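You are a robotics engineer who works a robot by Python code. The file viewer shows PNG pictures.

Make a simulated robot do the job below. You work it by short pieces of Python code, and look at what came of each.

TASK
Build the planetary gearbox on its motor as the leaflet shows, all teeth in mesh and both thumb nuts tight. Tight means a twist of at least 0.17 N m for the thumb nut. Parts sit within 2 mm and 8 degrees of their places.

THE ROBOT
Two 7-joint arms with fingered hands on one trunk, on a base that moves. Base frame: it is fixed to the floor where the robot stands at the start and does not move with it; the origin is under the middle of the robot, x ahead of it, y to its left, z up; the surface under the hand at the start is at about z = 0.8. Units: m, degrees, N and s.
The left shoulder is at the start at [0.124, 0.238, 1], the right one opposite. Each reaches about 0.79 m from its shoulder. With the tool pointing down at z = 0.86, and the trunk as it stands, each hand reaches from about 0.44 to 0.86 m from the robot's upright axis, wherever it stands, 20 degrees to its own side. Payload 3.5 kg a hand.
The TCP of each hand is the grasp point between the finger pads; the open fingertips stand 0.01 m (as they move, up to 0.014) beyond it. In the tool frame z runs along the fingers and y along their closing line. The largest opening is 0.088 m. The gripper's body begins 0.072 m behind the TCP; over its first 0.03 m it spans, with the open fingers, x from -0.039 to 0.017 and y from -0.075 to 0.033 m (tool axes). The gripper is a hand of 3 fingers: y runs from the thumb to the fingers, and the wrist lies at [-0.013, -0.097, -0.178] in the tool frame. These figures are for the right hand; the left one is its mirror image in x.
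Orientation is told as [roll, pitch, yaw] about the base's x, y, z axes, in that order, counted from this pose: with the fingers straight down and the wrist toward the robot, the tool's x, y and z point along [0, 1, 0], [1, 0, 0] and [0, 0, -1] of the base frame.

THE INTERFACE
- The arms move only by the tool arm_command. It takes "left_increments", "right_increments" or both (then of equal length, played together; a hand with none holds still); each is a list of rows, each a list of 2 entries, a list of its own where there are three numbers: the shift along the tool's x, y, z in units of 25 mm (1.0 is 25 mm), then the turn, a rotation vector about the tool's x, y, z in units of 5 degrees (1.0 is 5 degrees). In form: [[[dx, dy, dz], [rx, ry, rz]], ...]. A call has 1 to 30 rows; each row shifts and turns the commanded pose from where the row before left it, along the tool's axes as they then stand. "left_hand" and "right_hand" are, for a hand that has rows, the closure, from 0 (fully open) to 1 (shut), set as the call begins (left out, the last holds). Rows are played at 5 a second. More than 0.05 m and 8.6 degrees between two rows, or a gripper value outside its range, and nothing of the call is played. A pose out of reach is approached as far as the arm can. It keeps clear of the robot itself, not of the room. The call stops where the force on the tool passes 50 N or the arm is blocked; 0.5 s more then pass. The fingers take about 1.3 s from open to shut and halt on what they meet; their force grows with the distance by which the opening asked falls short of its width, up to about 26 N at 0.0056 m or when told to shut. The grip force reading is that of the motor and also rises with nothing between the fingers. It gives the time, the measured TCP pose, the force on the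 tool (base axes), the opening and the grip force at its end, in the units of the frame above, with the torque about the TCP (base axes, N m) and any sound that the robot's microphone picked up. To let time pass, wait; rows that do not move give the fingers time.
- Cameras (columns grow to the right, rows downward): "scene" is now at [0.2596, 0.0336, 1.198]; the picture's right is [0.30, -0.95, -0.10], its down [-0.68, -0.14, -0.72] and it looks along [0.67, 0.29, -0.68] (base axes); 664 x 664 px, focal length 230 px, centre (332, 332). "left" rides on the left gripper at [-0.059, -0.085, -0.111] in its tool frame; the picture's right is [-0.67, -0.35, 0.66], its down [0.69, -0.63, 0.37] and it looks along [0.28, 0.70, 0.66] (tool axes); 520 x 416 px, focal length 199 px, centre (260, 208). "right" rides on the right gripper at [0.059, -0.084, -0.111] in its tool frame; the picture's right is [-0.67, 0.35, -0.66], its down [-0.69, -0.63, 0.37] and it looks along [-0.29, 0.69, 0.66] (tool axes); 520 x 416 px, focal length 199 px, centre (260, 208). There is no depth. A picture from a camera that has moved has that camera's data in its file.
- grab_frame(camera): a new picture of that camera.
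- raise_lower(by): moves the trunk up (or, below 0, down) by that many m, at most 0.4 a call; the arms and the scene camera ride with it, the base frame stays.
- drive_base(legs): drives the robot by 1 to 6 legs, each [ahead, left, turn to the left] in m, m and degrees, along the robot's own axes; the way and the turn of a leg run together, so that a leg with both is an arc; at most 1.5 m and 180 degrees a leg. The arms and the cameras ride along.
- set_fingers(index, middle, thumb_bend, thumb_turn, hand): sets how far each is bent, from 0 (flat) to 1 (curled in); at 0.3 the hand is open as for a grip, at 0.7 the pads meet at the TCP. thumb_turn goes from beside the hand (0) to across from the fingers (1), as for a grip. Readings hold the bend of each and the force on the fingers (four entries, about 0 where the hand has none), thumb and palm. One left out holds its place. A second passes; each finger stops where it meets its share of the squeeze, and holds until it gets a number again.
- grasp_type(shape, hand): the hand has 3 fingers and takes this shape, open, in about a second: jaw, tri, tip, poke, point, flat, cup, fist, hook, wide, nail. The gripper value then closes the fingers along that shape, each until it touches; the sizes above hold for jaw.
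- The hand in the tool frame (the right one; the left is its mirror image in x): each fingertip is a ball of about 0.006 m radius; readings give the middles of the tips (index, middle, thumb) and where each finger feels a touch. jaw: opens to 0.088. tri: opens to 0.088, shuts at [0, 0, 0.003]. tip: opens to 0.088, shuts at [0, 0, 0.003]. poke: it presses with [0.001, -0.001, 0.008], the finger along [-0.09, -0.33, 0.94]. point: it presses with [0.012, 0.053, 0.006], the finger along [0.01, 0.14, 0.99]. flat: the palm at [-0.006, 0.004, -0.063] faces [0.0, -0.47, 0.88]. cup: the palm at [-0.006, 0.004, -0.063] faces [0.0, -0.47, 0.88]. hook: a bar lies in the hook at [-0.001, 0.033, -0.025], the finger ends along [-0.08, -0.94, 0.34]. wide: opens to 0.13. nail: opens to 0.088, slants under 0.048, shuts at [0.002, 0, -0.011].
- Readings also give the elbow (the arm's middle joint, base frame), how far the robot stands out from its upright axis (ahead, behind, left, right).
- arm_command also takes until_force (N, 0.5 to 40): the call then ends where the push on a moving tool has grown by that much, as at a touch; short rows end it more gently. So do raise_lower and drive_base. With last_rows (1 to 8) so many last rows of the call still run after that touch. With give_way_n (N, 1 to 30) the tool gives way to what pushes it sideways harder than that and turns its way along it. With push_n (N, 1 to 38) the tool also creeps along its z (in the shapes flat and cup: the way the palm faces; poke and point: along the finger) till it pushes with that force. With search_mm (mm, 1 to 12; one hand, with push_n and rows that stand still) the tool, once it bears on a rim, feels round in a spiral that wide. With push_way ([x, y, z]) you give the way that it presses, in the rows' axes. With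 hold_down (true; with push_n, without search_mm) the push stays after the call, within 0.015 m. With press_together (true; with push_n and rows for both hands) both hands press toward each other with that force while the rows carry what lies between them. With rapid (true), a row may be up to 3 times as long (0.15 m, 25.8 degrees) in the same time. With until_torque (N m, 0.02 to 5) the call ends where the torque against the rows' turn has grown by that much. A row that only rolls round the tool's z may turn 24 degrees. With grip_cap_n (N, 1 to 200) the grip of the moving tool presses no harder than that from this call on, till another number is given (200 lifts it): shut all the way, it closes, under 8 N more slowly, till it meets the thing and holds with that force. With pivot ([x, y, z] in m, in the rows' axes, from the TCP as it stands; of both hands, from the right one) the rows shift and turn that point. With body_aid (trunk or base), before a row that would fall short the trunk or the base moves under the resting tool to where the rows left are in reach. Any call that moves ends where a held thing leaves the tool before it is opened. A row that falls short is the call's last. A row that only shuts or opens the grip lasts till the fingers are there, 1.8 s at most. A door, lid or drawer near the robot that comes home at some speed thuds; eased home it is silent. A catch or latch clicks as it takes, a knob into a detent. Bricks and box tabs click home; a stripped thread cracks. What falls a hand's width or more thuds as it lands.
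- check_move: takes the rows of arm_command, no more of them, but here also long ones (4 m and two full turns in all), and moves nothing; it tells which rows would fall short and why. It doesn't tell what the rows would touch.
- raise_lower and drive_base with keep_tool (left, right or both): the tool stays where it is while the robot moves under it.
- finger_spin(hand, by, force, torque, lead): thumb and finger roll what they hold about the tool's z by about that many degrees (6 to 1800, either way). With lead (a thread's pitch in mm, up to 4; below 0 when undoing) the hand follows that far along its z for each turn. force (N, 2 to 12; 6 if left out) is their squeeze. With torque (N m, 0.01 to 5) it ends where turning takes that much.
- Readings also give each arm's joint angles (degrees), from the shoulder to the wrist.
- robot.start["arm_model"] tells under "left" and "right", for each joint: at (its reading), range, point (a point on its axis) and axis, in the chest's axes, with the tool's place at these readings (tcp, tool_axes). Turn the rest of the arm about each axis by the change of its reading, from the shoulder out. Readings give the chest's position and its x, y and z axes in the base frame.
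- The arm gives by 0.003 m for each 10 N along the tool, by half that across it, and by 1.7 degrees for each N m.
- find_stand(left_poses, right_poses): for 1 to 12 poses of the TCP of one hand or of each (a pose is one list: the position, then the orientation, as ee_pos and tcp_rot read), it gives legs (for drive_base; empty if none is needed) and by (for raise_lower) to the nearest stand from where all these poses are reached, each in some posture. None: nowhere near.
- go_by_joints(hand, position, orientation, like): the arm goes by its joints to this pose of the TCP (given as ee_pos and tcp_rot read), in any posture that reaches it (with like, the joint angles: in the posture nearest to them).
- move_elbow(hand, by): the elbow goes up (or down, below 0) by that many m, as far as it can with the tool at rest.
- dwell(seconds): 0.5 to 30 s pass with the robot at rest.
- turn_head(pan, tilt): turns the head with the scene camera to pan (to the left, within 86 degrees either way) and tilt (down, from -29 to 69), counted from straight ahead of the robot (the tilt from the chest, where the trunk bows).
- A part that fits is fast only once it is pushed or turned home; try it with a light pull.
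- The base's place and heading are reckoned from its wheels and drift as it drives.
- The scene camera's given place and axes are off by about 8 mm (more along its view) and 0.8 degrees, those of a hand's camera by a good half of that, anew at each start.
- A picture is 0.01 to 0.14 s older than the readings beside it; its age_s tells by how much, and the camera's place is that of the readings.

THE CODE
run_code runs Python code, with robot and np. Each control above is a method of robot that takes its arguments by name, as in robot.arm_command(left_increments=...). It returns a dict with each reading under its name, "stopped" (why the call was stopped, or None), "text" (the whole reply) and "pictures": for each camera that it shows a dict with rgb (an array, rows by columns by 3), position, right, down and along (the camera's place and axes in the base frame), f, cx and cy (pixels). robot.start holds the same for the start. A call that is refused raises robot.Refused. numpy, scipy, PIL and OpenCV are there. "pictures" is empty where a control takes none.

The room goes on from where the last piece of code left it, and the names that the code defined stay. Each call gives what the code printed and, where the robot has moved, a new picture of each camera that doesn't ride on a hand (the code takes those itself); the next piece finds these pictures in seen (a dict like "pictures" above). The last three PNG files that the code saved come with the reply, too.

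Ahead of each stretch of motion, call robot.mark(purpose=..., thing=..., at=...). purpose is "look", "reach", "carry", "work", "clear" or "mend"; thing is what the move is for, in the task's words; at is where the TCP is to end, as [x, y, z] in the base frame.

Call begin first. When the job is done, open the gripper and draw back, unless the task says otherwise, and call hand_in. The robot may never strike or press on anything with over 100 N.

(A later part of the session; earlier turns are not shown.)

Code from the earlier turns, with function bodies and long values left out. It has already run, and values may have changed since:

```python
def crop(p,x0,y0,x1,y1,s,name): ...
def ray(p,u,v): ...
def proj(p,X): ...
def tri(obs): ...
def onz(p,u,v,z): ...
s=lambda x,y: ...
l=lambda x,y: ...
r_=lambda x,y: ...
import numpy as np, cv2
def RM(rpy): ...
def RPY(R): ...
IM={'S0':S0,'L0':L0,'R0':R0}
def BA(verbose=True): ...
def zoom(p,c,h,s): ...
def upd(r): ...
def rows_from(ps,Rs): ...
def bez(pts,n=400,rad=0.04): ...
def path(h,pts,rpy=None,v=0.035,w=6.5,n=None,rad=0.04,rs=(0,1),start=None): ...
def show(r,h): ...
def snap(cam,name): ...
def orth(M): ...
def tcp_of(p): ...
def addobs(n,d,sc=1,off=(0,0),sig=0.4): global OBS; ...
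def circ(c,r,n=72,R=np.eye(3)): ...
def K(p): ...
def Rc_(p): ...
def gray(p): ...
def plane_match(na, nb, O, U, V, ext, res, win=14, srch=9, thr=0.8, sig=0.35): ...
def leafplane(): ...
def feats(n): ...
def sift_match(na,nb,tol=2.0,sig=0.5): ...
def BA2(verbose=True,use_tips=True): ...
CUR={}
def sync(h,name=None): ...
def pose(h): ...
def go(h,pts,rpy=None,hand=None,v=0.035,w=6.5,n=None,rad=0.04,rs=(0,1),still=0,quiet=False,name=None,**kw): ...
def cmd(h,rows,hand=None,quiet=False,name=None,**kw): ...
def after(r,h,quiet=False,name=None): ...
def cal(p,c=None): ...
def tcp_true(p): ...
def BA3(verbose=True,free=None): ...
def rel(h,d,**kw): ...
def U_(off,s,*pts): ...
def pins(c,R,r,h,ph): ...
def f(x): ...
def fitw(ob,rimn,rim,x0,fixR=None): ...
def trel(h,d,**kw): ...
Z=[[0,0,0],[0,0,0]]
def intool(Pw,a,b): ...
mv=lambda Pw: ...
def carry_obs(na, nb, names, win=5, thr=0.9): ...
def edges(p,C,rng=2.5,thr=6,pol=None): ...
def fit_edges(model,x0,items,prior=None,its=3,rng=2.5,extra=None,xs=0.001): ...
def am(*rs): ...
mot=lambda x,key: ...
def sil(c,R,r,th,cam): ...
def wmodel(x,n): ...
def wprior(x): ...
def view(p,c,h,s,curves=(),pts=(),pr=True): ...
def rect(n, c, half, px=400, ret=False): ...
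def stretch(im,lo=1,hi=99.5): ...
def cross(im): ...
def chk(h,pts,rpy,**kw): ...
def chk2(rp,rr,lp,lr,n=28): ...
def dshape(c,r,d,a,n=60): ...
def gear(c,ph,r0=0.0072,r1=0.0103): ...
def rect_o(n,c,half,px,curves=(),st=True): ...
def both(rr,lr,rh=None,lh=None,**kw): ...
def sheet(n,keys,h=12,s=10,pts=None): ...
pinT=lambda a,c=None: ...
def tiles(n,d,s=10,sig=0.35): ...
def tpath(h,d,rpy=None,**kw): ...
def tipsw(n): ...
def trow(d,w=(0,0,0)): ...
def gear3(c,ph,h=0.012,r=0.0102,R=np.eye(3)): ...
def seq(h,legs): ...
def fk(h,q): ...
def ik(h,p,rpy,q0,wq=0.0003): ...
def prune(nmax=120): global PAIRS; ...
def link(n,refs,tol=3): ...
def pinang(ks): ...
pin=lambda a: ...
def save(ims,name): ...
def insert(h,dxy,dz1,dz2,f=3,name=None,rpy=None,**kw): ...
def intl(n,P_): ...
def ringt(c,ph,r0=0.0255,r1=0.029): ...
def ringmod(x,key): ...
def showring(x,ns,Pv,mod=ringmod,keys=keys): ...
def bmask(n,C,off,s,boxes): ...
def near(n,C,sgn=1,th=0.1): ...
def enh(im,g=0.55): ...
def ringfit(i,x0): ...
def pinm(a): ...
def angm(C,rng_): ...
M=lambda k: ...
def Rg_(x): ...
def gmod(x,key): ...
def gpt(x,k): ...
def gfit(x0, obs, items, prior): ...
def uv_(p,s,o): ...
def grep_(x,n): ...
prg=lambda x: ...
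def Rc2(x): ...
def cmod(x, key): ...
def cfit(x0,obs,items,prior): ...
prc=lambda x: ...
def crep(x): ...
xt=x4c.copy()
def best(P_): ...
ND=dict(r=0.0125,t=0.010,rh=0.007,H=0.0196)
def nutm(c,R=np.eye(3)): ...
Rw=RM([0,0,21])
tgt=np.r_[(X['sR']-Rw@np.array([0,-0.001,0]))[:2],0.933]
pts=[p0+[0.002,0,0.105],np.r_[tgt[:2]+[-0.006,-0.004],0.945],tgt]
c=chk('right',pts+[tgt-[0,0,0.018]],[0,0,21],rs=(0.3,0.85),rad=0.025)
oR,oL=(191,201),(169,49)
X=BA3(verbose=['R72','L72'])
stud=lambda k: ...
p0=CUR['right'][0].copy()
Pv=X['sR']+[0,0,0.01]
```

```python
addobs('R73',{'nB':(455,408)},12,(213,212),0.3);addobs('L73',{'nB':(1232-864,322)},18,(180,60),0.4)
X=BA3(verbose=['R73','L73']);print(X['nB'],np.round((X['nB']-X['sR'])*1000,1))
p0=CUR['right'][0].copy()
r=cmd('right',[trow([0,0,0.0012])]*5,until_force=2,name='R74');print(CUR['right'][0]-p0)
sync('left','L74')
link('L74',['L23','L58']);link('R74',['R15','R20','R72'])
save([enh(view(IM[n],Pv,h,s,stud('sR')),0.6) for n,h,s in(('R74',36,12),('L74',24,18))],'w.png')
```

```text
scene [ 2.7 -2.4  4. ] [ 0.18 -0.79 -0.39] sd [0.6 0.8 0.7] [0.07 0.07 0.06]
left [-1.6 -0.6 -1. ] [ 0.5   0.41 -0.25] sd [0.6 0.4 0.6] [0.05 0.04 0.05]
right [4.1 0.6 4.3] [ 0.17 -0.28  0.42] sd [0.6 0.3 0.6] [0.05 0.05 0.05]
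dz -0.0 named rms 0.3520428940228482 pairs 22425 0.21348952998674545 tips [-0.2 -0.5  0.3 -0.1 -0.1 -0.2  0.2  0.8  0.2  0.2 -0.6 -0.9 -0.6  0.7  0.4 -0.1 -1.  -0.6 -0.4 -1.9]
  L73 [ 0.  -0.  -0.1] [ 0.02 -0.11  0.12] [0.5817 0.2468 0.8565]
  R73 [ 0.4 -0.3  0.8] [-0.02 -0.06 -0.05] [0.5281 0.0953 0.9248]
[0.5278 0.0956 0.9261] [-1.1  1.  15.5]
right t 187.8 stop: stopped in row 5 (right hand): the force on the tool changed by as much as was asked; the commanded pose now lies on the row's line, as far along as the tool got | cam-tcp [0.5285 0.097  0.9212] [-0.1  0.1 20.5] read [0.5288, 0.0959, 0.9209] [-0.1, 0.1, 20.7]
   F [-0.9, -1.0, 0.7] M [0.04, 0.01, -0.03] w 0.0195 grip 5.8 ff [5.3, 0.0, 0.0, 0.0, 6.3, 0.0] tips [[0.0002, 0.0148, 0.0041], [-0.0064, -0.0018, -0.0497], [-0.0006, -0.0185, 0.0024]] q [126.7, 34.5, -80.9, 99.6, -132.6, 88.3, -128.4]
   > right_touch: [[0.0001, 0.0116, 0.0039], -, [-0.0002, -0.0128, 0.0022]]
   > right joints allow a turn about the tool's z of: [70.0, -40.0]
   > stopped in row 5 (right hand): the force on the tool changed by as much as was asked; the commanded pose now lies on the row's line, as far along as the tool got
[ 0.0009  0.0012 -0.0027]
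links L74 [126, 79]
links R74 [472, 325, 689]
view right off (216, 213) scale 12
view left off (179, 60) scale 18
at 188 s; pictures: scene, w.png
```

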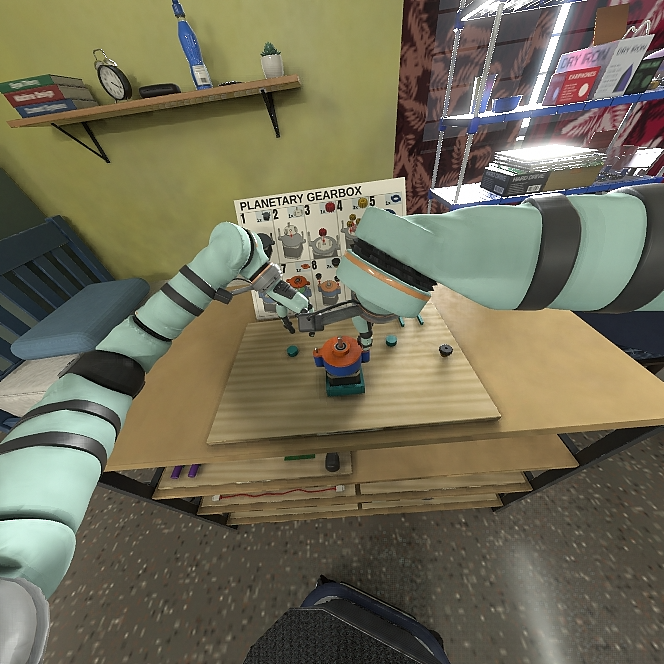

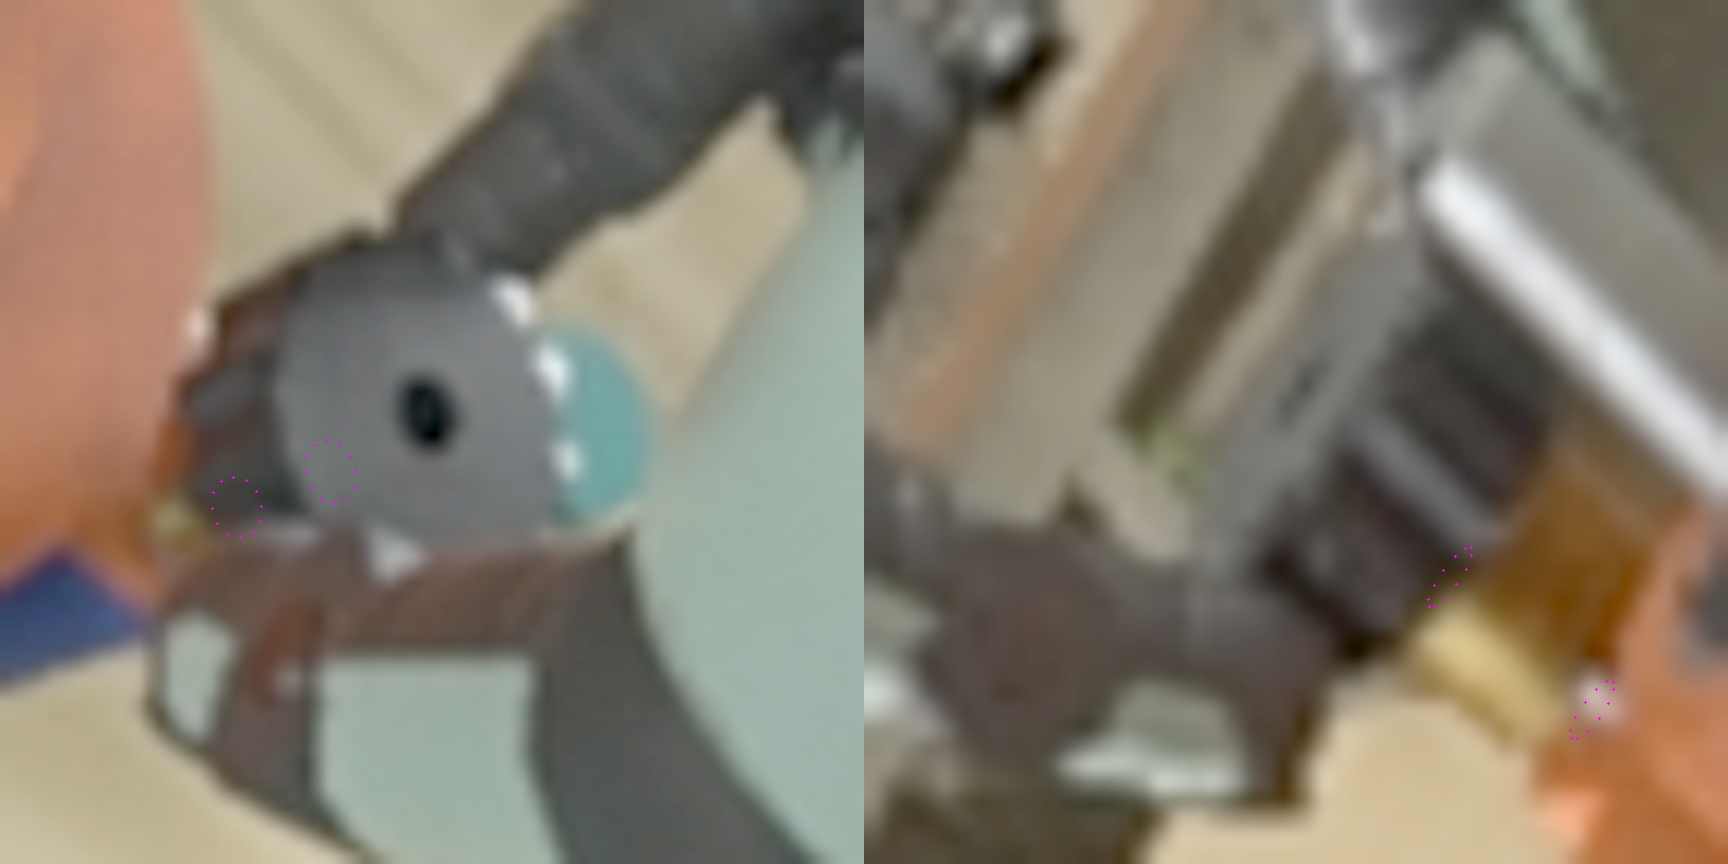

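```python
addobs('R74',{'nC':(427,412)},12,(216,213),0.3);addobs('L74',{'nC':(1298-864,390)},18,(179,60),0.4)
X=BA3(verbose=['R74','L74']);print(X['nC'],np.round((X['nC']-X['sR'])*1000,1),'stud in tool',np.round(intl('R74',X['sR'])*1000,1),'nut in tool',np.round(intl('R74',X['nC'])*1000,1))
save([enh(view(IM[n],Pv,h,s,stud('sR')+nutm(X['nC'])+[cmod(xt,'to')]),0.6) for n,h,s in(('R74',36,12),('L74',24,18))],'w.png')
```

```text
scene [ 2.7 -2.5  3.9] [ 0.17 -0.8  -0.39] sd [0.6 0.8 0.7] [0.07 0.07 0.06]
left [-1.6 -0.6 -1. ] [ 0.5   0.41 -0.25] sd [0.6 0.4 0.6] [0.05 0.04 0.05]
right [4.2 0.6 4.3] [ 0.17 -0.29  0.42] sd [0.6 0.3 0.6] [0.05 0.05 0.05]
dz -0.0 named rms 0.3518682956747611 pairs 22984 0.21428852576583288 tips [-0.2 -0.6  0.3 -0.1 -0.1 -0.2  0.2  0.8  0.2  0.2 -0.6 -0.9 -0.6  0.7  0.4 -0.1 -1.  -0.6 -0.3 -2. ]
  L74 [0.5 0.1 0.7] [-0.01 -0.07 -0.01] [0.5806 0.2465 0.8571]
  R74 [ 0.  -0.8 -0.1] [-0.09  0.03  0.06] [0.5285 0.0961 0.9211]
[0.5276 0.0955 0.923 ] [-1.3  0.8 12.4] stud in tool [-1.5 -0.1 10.5] nut in tool [-0.3 -1.1 -1.9]
view right off (215, 212) scale 12
view left off (180, 61) scale 18
at 188 s; pictures: w.png
```

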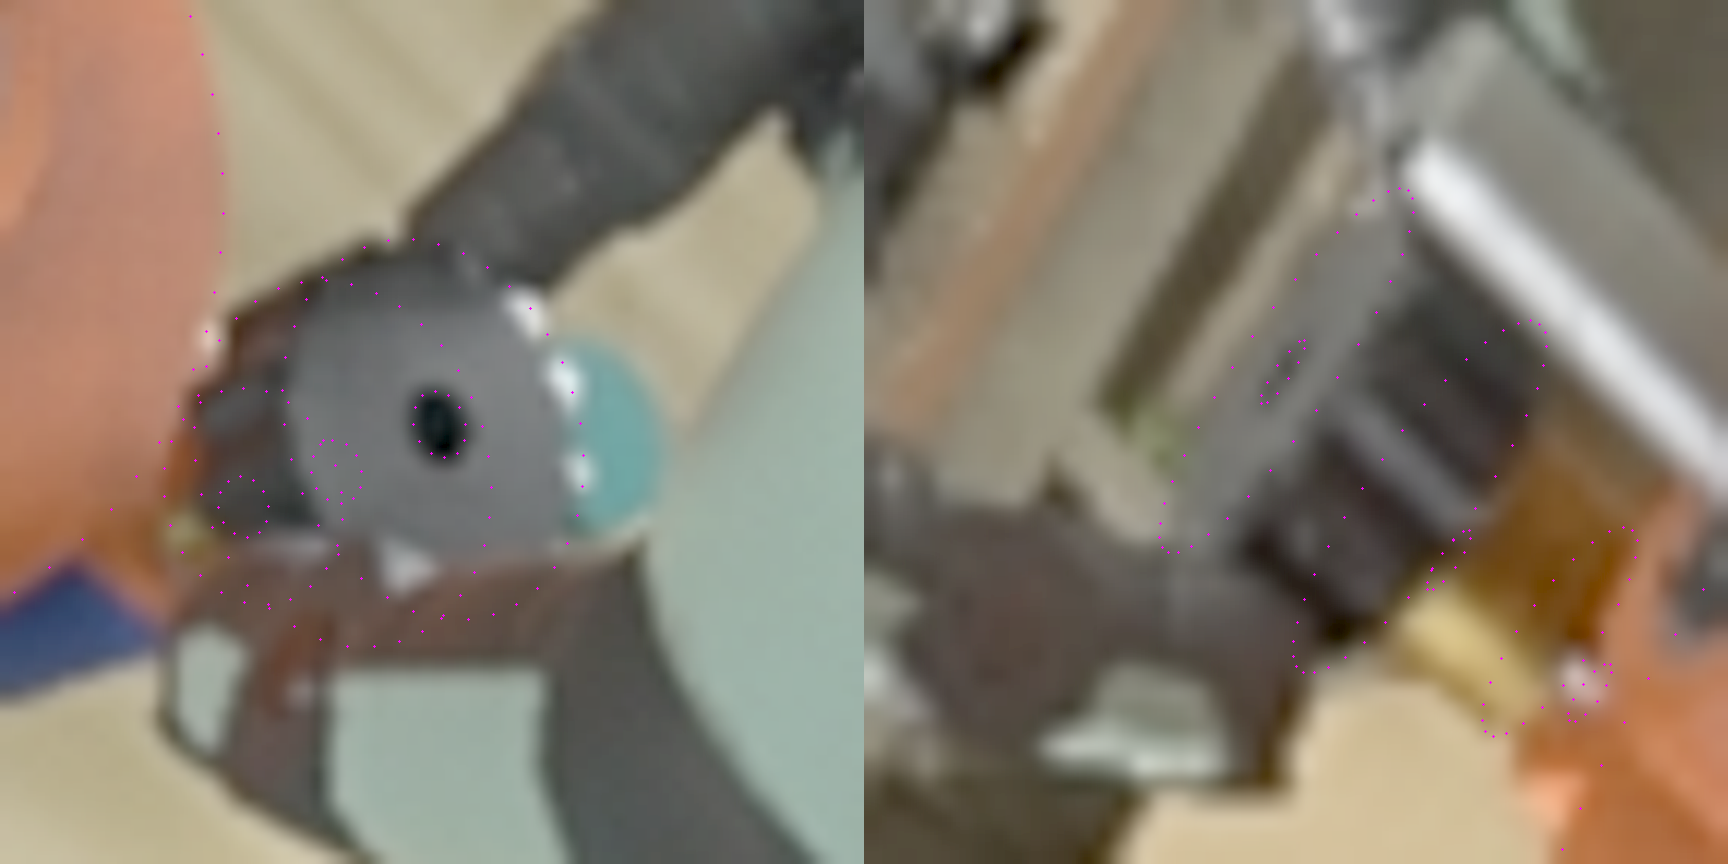

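```python
robot.mark(purpose="work",thing="thumb nut",at=[float(X['sR'][0]),float(X['sR'][1]),0.918])
r=cmd('right',[trow([-0.0005,0.0003,0.0002])]*2)
r=robot.finger_spin(hand='right',by=360,force=5,torque=0.08,lead=0.7)
after(r,'right',name='R75');print(r['text'])
sync('left','L75')
link('L75',['L23','L58']);link('R75',['R15','R20','R72'])
save([enh(view(IM[n],Pv,h,s,stud('sR')),0.6) for n,h,s in(('R75',36,12),('L75',24,18))],'w.png')
```

```text
right t 188.3 stop: None | cam-tcp [0.53   0.095  0.9208] [-0.1  0.1 20.7] read [0.5292, 0.0956, 0.9207] [-0.1, 0.1, 20.7]
   F [-2.1, -0.9, 1.1] M [0.01, 0.0, 0.02] w 0.0195 grip 6.5 ff [4.9, 0.1, 0.1, 0.0, 6.7, 0.1] tips [[0.0002, 0.0148, 0.0041], [-0.0064, -0.0018, -0.0497], [-0.0006, -0.0185, 0.0024]] q [126.7, 34.5, -81.0, 99.4, -132.5, 88.1, -128.5]
   > right_touch: [[-0.0001, 0.0108, 0.0031], -, [0.0004, -0.0143, 0.0017]]
   > right joints allow a turn about the tool's z of: [70.0, -40.0]
right t 208.8 stop: None | cam-tcp [0.5306 0.0955 0.9202] [-0.2  0.2 20.7] read [0.5311, 0.0949, 0.9204] [-0.1, 0.2, 20.7]
   F [0.6, 1.0, -0.1] M [0.01, 0.0, -0.01] w 0.0269 grip 0.0 ff [0.0, 0.0, 0.1, 0.1, 0.0, 0.0] tips [[0.004, 0.0187, 0.0032], [-0.0069, -0.0024, -0.0443], [-0.0031, -0.0207, 0.0016]] q [126.5, 34.5, -81.0, 99.5, -132.6, 88.0, -128.5]
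   > fingers rolled: 358.0
   > strokes: 10
time_s: 208.8
left_ee_pos: [0.5822, 0.2471, 0.857]
left_tcp_rot: [0.1, -0.2, -90.2]
left_ft_force: [0.3, 0.7, 0.3]
left_moment: [0.0, 0.0, -0.03]
left_width: 0.0312
left_finger_force: 0.0
left_shape: tip
left_bend: [0.54, 0.93, 0.56, 1.0]
left_finger forces: [0.1, 0.0, 0.0, 0.0, 0.1, 0.0]
left_fingertips: [[-0.0004, 0.022, 0.0043], [0.007, -0.0036, -0.0388], [-0.0004, -0.0242, 0.0039]]
left_joint angles: [71.4, 63.1, -27.3, 84.3, 141.9, -110.4, -19.9]
left_elbow: [0.3384, 0.4482, 0.9469]
right_ee_pos: [0.5311, 0.0949, 0.9204]
right_tcp_rot: [-0.1, 0.2, 20.7]
right_ft_force: [0.6, 1.0, -0.1]
right_moment: [0.01, 0.0, -0.01]
right_width: 0.0269
right_finger_force: 0.0
right_shape: tip
right_bend: [0.57, 0.96, 0.59, 1.0]
right_finger forces: [0.0, 0.0, 0.1, 0.1, 0.0, 0.0]
right_fingertips: [[0.004, 0.0187, 0.0032], [-0.0069, -0.0024, -0.0443], [-0.0031, -0.0207, 0.0016]]
right_joint angles: [126.5, 34.5, -81.0, 99.5, -132.6, 88.0, -128.5]
right_elbow: [0.4175, -0.2376, 1.1195]
trunk travel left (down, up): [-0.097, 0.358]
robot x, y, heading: [-0.0007, -0.0005, 0.2]
stands out: [0.649, 0.241, 0.524, 0.308]
chest position: [0.0749, 0.0003, 1.0053]
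chest axes: [[0.9426, -0.0005, -0.334], [0.0, 1.0, -0.0013], [0.334, 0.0013, 0.9426]]
head pan, tilt: [18.7, 25.1]
fingers rolled: 358.0
strokes: 10
links L75 [128, 71]
links R75 [442, 328, 691]
view right off (214, 213) scale 12
view left off (179, 60) scale 18
at 209 s; pictures: scene, w.png
```

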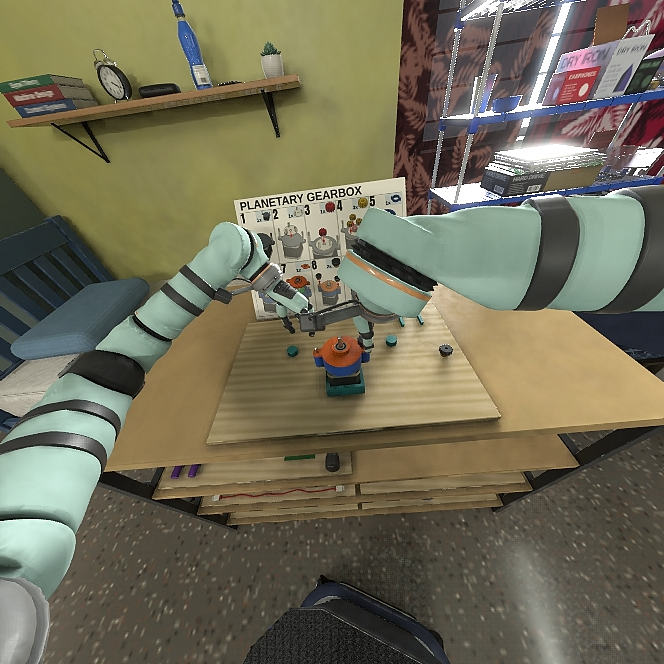

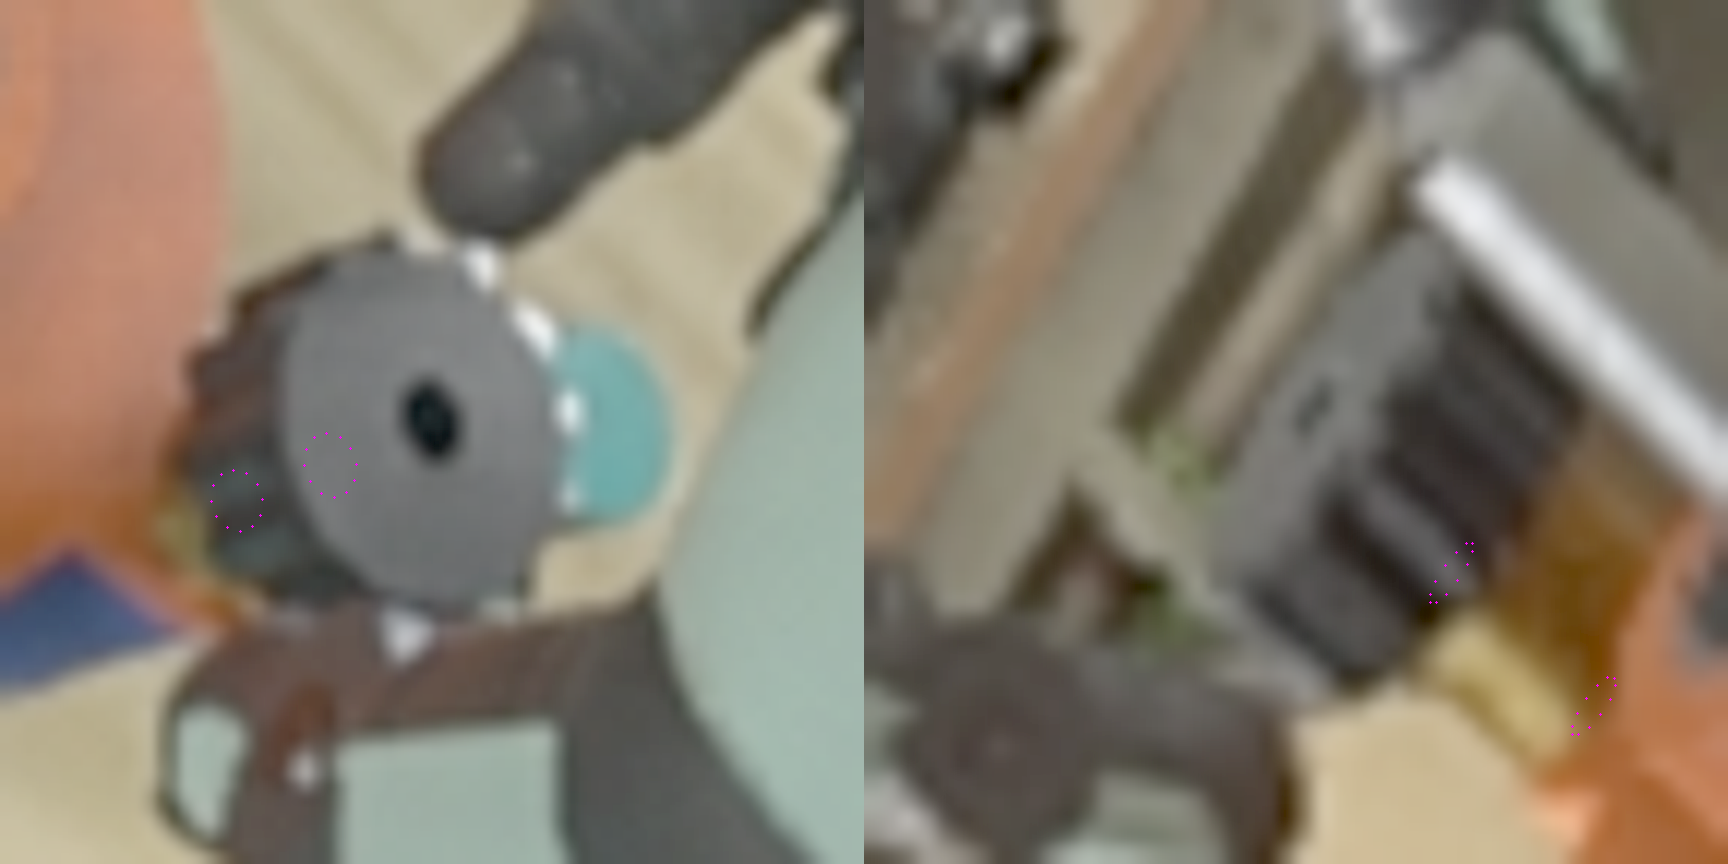

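```python
addobs('R75',{'nD':(432,421)},12,(214,213),0.3);addobs('L75',{'nD':(1315-864,406)},18,(179,60),0.4)
X=BA3(verbose=['R75','L75'])
for k in ('nC','nD'): print(X[k],np.round((X[k]-X['sR'])*1000,1))
print('stud in tool',np.round(intl('R75',X['sR'])*1000,1),'nut in tool',np.round(intl('R75',X['nD'])*1000,1))
```

```text
scene [ 2.8 -2.5  3.9] [ 0.17 -0.8  -0.4 ] sd [0.6 0.8 0.7] [0.07 0.07 0.06]
left [-1.6 -0.6 -1. ] [ 0.5   0.41 -0.26] sd [0.6 0.4 0.6] [0.05 0.04 0.05]
right [4.2 0.5 4.3] [ 0.17 -0.29  0.42] sd [0.6 0.3 0.6] [0.05 0.05 0.05]
dz -0.0 named rms 0.35183052871799 pairs 23535 0.21422928983394038 tips [-0.2 -0.5  0.3 -0.1 -0.1 -0.2  0.2  0.8  0.2  0.2 -0.6 -0.9 -0.6  0.7  0.4 -0.1 -1.  -0.6 -0.3 -2. ]
  L75 [ 0.8 -0.1  0.6] [-0.03  0.01  0.02] [0.581  0.2464 0.8569]
  R75 [-0.   0.2 -0.1] [-0.04  0.06 -0.08] [0.5304 0.0955 0.92  ]
[0.5276 0.0955 0.923 ] [-1.3  0.8 12.4]
[0.5281 0.0951 0.9217] [-0.8  0.4 11.1]
stud in tool [-0.2 -1.7  9.4] nut in tool [ 0.5 -2.3 -1.7]
at 209 s; pictures: none, as the robot has not moved
```

```python
r=cmd('right',[trow([0,-0.0006,0.0002])]*2,quiet=True)
r=robot.finger_spin(hand='right',by=1050,force=6,torque=0.08,lead=1.1)
after(r,'right',name='R76')
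sync('left','L76')
link('L76',['L23','L58']);link('R76',['R15','R20','R72'])
save([enh(view(IM[n],Pv,h,s,stud('sR')),0.6) for n,h,s in(('R76',36,12),('L76',24,18))],'w.png')
```

```text
right t 272.8 stop: the twist at the wrist rose to the torque asked for | cam-tcp [0.5297 0.096  0.9163] [ -0.    0.1 -21.4] read [0.53, 0.0937, 0.9165] [-0.1, 0.1, -21.3]
   F [-0.1, 0.4, 0.6] M [0.04, 0.0, 0.01] w 0.0304 grip 0.1 ff [0.0, 0.1, 0.0, 0.0, 0.0, 0.0] tips [[-0.0002, 0.0201, 0.0034], [-0.0074, -0.0039, -0.0408], [-0.0009, -0.0218, 0.0021]] q [135.9, 22.4, -89.7, 87.3, -133.4, 111.8, -103.1]
   > left_mean force: [0.05, 0.15, -0.05]
   > right_mean force: [0.0, 0.07, -0.22]
   > fingers rolled: 845.0
   > strokes: 24
   > stopped: the twist at the wrist rose to the torque asked for
links L76 [125, 79]
links R76 [63, 29, 26]
view right off (219, 211) scale 12
view left off (179, 60) scale 18
at 273 s; pictures: scene, w.png
```

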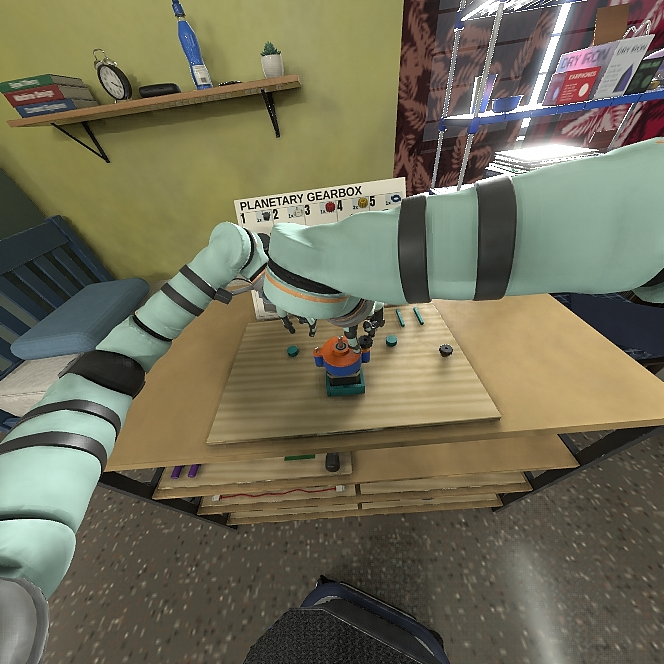

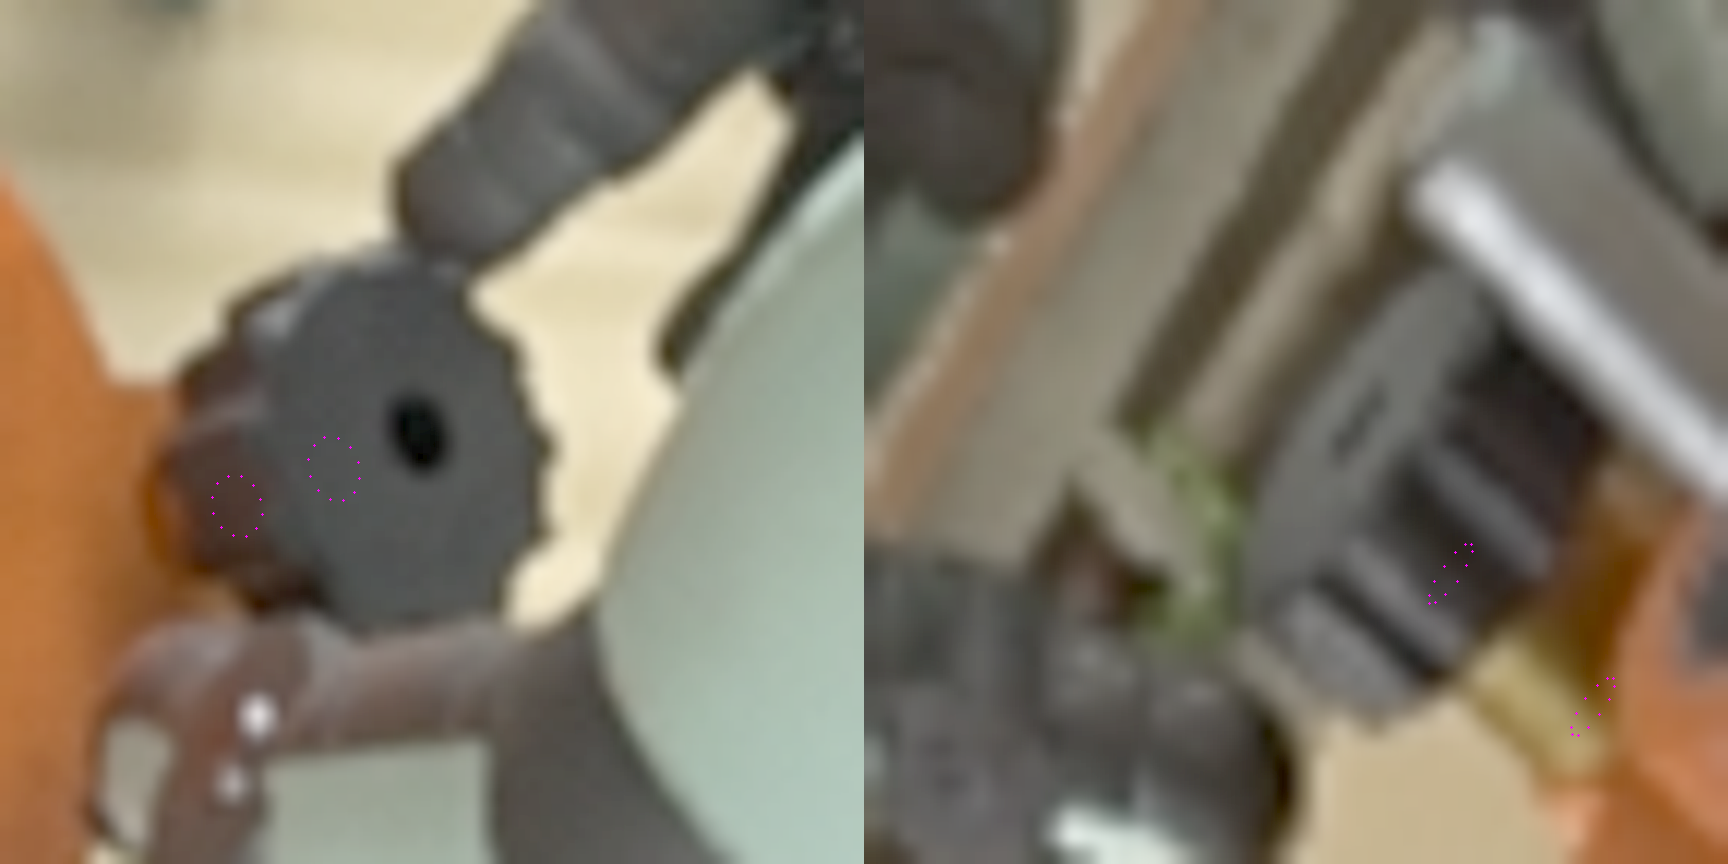

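```python
addobs('R76',{'nE':(418,432)},12,(219,211),0.3);addobs('L76',{'nE':(1360-864,424)},18,(179,60),0.4)
X=BA3(verbose=['R76','L76'])
print(X['nE'],np.round((X['nE']-X['sR'])*1000,1))
e=intl('R76',X['nE']);print('nut in tool',np.round(e*1000,1))
d=CUR['right'][1]@np.array([e[0]+0.0003,e[1]+0.0008,e[2]+0.0019]);print(d)
tg=CUR['right'][0]+d
print(chk('right',[tg],[0,0,22],n=8))
if np.linalg.norm(d)<0.003:
    robot.mark(purpose="work",thing="thumb nut",at=tg.tolist())
    r=go('right',[tg],[0,0,22],name='R77')
    link('R77',['R15','R20','R72'])
    save([enh(view(IM[n],Pv,h,s,stud('sR')+nutm(X['nE']),tipsw('R77')),0.6) for n,h,s in(('R77',36,12),)],'w.png')
```

```text
scene [ 2.8 -2.5  3.9] [ 0.17 -0.81 -0.4 ] sd [0.6 0.8 0.7] [0.07 0.07 0.06]
left [-1.6 -0.6 -1.1] [ 0.49  0.41 -0.26] sd [0.6 0.4 0.6] [0.05 0.04 0.05]
right [4.2 0.6 4.2] [ 0.17 -0.29  0.42] sd [0.6 0.3 0.6] [0.05 0.04 0.05]
dz -0.0 named rms 0.35138838203813694 pairs 23852 0.2145137464851802 tips [-0.2 -0.6  0.3 -0.2 -0.1 -0.2  0.2  0.8  0.2  0.2 -0.6 -0.9 -0.6  0.6  0.4 -0.1 -1.  -0.6 -0.2 -2. ]
  L76 [ 0.8 -0.2  0.6] [-0.04 -0.07 -0.04] [0.581  0.2463 0.857 ]
  R76 [-0.9  0.1 -0.4] [-0.01  0.04 -0.06] [0.5287 0.096  0.9158]
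[0.5273 0.0959 0.9199] [-1.6  1.3  9.3]
nut in tool [-0.6 -1.3 -4.1]
[-0.0006 -0.0001  0.0022]
every row is in reach
right t 275.4 stop: None | cam-tcp [0.528  0.0948 0.9166] [ 0.   0.1 22. ] read [0.5286, 0.0949, 0.918] [0.0, -0.1, 21.9]
   F [1.1, 0.9, -0.8] M [0.0, 0.01, -0.02] w 0.0304 grip 0.1 ff [0.1, 0.0, 0.0, 0.0, 0.1, 0.0] tips [[-0.0002, 0.0201, 0.0034], [-0.0074, -0.0039, -0.0408], [-0.0009, -0.0218, 0.0021]] q [126.2, 34.9, -82.1, 100.3, -131.9, 85.6, -127.9]
   > right joints allow a turn about the tool's z of: [70.0, -40.0]
links R77 [446, 345, 738]
view right off (219, 209) scale 12
at 275 s; pictures: scene, w.png
```

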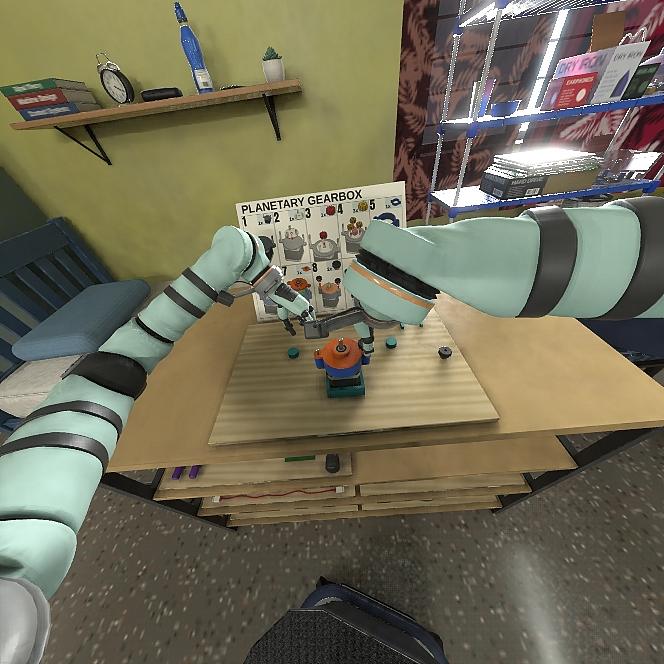

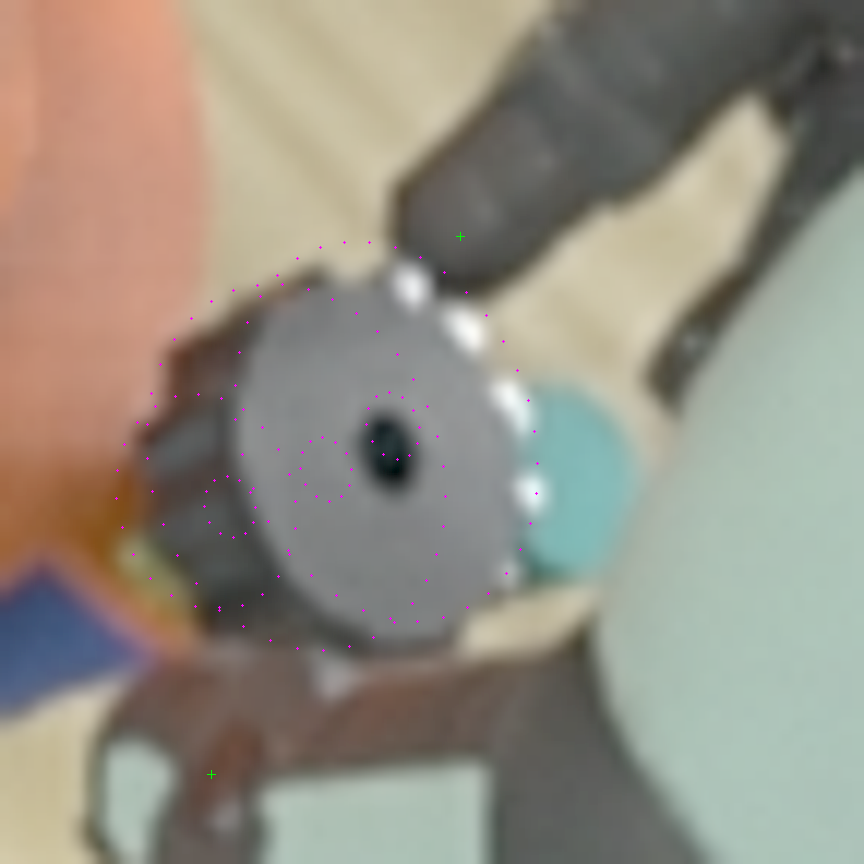

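```python
r=cmd('right',[Z]*4,hand=1.0,grip_cap_n=18)
m0=r['right_moment'][2]
if r['right_finger_force']>14:
    r=cmd('right',[trow([0,0,0],[0,0,1.5])]*28,until_torque=0.22,name='R78')
    print(r['text'].split('\n')[-3:])
    ms=[r['right_moment'][2]]
    for i in range(2):
        r=upd(robot.dwell(seconds=0.5));ms.append(r['right_moment'][2])
    print(m0,ms,r['right_finger forces'],r['right_fingertips'])
    sync('left','L78')
    save([enh(view(IM[n],Pv,h,s,stud('sR')),0.6) for n,h,s in(('R78',36,12),('L78',24,18))],'w.png')
```

```text
right t 277.7 stop: None | cam-tcp [0.5283 0.0946 0.9167] [ 0.   0.1 22. ] read [0.5289, 0.0948, 0.9181] [0.0, -0.1, 21.9]
   F [1.4, 0.2, 0.3] M [-0.02, -0.05, -0.03] w 0.0189 grip 18.4 ff [15.9, 0.0, 0.0, 0.0, 14.3, 0.0] tips [[-0.0001, 0.0157, 0.0028], [-0.0072, -0.0023, -0.0496], [0.0005, -0.0165, 0.0018]] q [126.2, 35.0, -82.1, 100.4, -131.9, 85.6, -127.9]
   > left_mean force: [-0.01, 0.02, 0.0]
   > right_mean force: [1.15, 0.5, 0.03]
   > right_touch: [[-0.0004, 0.0113, 0.0025], -, [0.0, -0.0132, 0.0012]]
   > right joints allow a turn about the tool's z of: [70.0, -40.0]
right t 285.0 stop: None | cam-tcp [0.5285 0.0971 0.9178] [ -0.   -0.2 -19.5] read [0.5296, 0.0969, 0.9179] [-0.1, -0.2, -19.5]
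   F [3.0, 5.7, 0.0] M [0.02, 0.03, 0.13] w 0.0187 grip 17.3 ff [17.4, 0.0, 0.0, 0.0, 12.9, 0.0] tips [[0.0018, 0.0139, 0.0023], [-0.0072, -0.0023, -0.0496], [0.0034, -0.0148, 0.0015]] q [136.0, 23.0, -89.6, 88.4, -133.3, 110.7, -103.5]
   > right_touch: [[0.0011, 0.0108, 0.0028], -, [0.0021, -0.0113, 0.0014]]
   > right joints allow a turn about the tool's z of: [30.0, -80.0]
['chest position: [0.0756, 0.0021, 1.0055]', 'chest axes: [[0.9427, -0.0009, -0.3337], [-0.0001, 1.0, -0.003], [0.3337, 0.0028, 0.9427]]', 'head pan, tilt: [18.7, 25.1]']
-0.03 [0.13, 0.16, 0.12] [17.6, 0.0, 0.1, 0.0, 12.9, 0.0] [[0.0018, 0.0139, 0.0023], [-0.0072, -0.0023, -0.0496], [0.0034, -0.0148, 0.0015]]
view right off (219, 210) scale 12
view left off (182, 58) scale 18
at 286 s; pictures: scene, w.png
```

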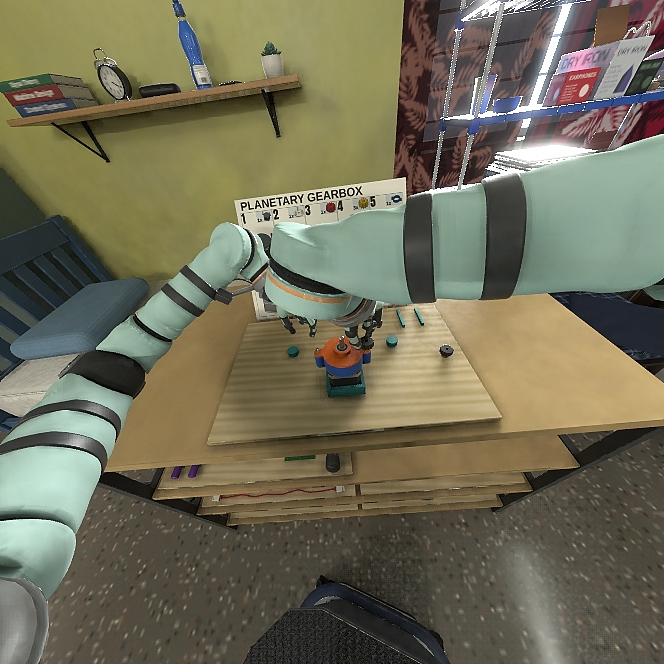

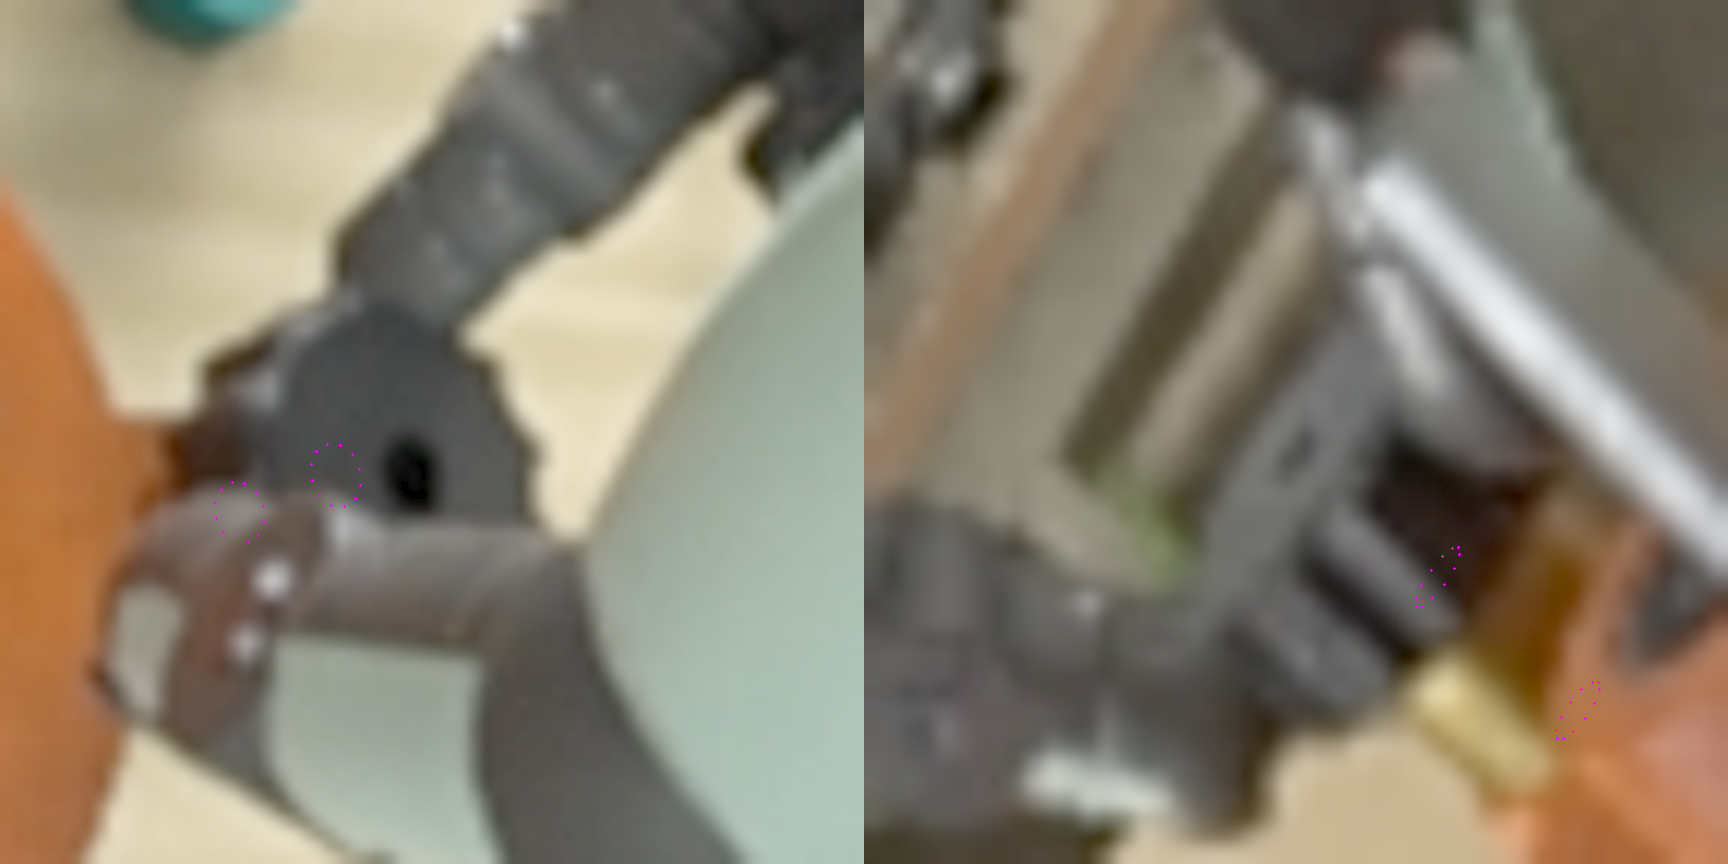

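```python
link('R78',['R76','R15']);link('L78',['L23','L58'])
addobs('R77',{'nE':(388,452)},12,(219,209),0.3)
p0=CUR['right'][0].copy()
tg=p0+[0,-0.0003,0]
rows=[Z,Z]+path('right',[tg],[0,0,36])
print(robot.check_move(right_increments=rows)['text'].split('\n')[0])
r=cmd('right',rows,hand=0.62,name='R79')
link('R79',['R15','R20','R72']);sync('left','L79');link('L79',['L23','L58'])
save([enh(view(IM['R79'],(252,247),36,12,[],[]),0.6),enh(view(IM['L79'],Pv,24,18,stud('sR')),0.6)],'w.png')
```

```text
links R78 [83, 76]
links L78 [138, 69]
every row is in reach
right t 290.4 stop: None | cam-tcp [0.528  0.0958 0.9183] [ 0.  -0.  35.8] read [0.5287, 0.0944, 0.92] [0.1, 0.0, 35.8]
   F [-0.3, 0.7, -0.2] M [0.02, 0.0, -0.01] w 0.0333 grip 0.1 ff [0.0, 0.0, 0.0, 0.1, 0.0, 0.0] tips [[0.0006, 0.023, 0.0045], [-0.0084, -0.0028, -0.04], [0.0012, -0.0233, 0.0022]] q [123.9, 38.1, -79.7, 101.0, -126.1, 77.0, -140.3]
   > right joints allow a turn about the tool's z of: [80.0, -20.0]
links R79 [272, 324, 412]
links L79 [122, 68]
view right off (216, 211) scale 12
view left off (182, 59) scale 18
at 290 s; pictures: scene, w.png
```

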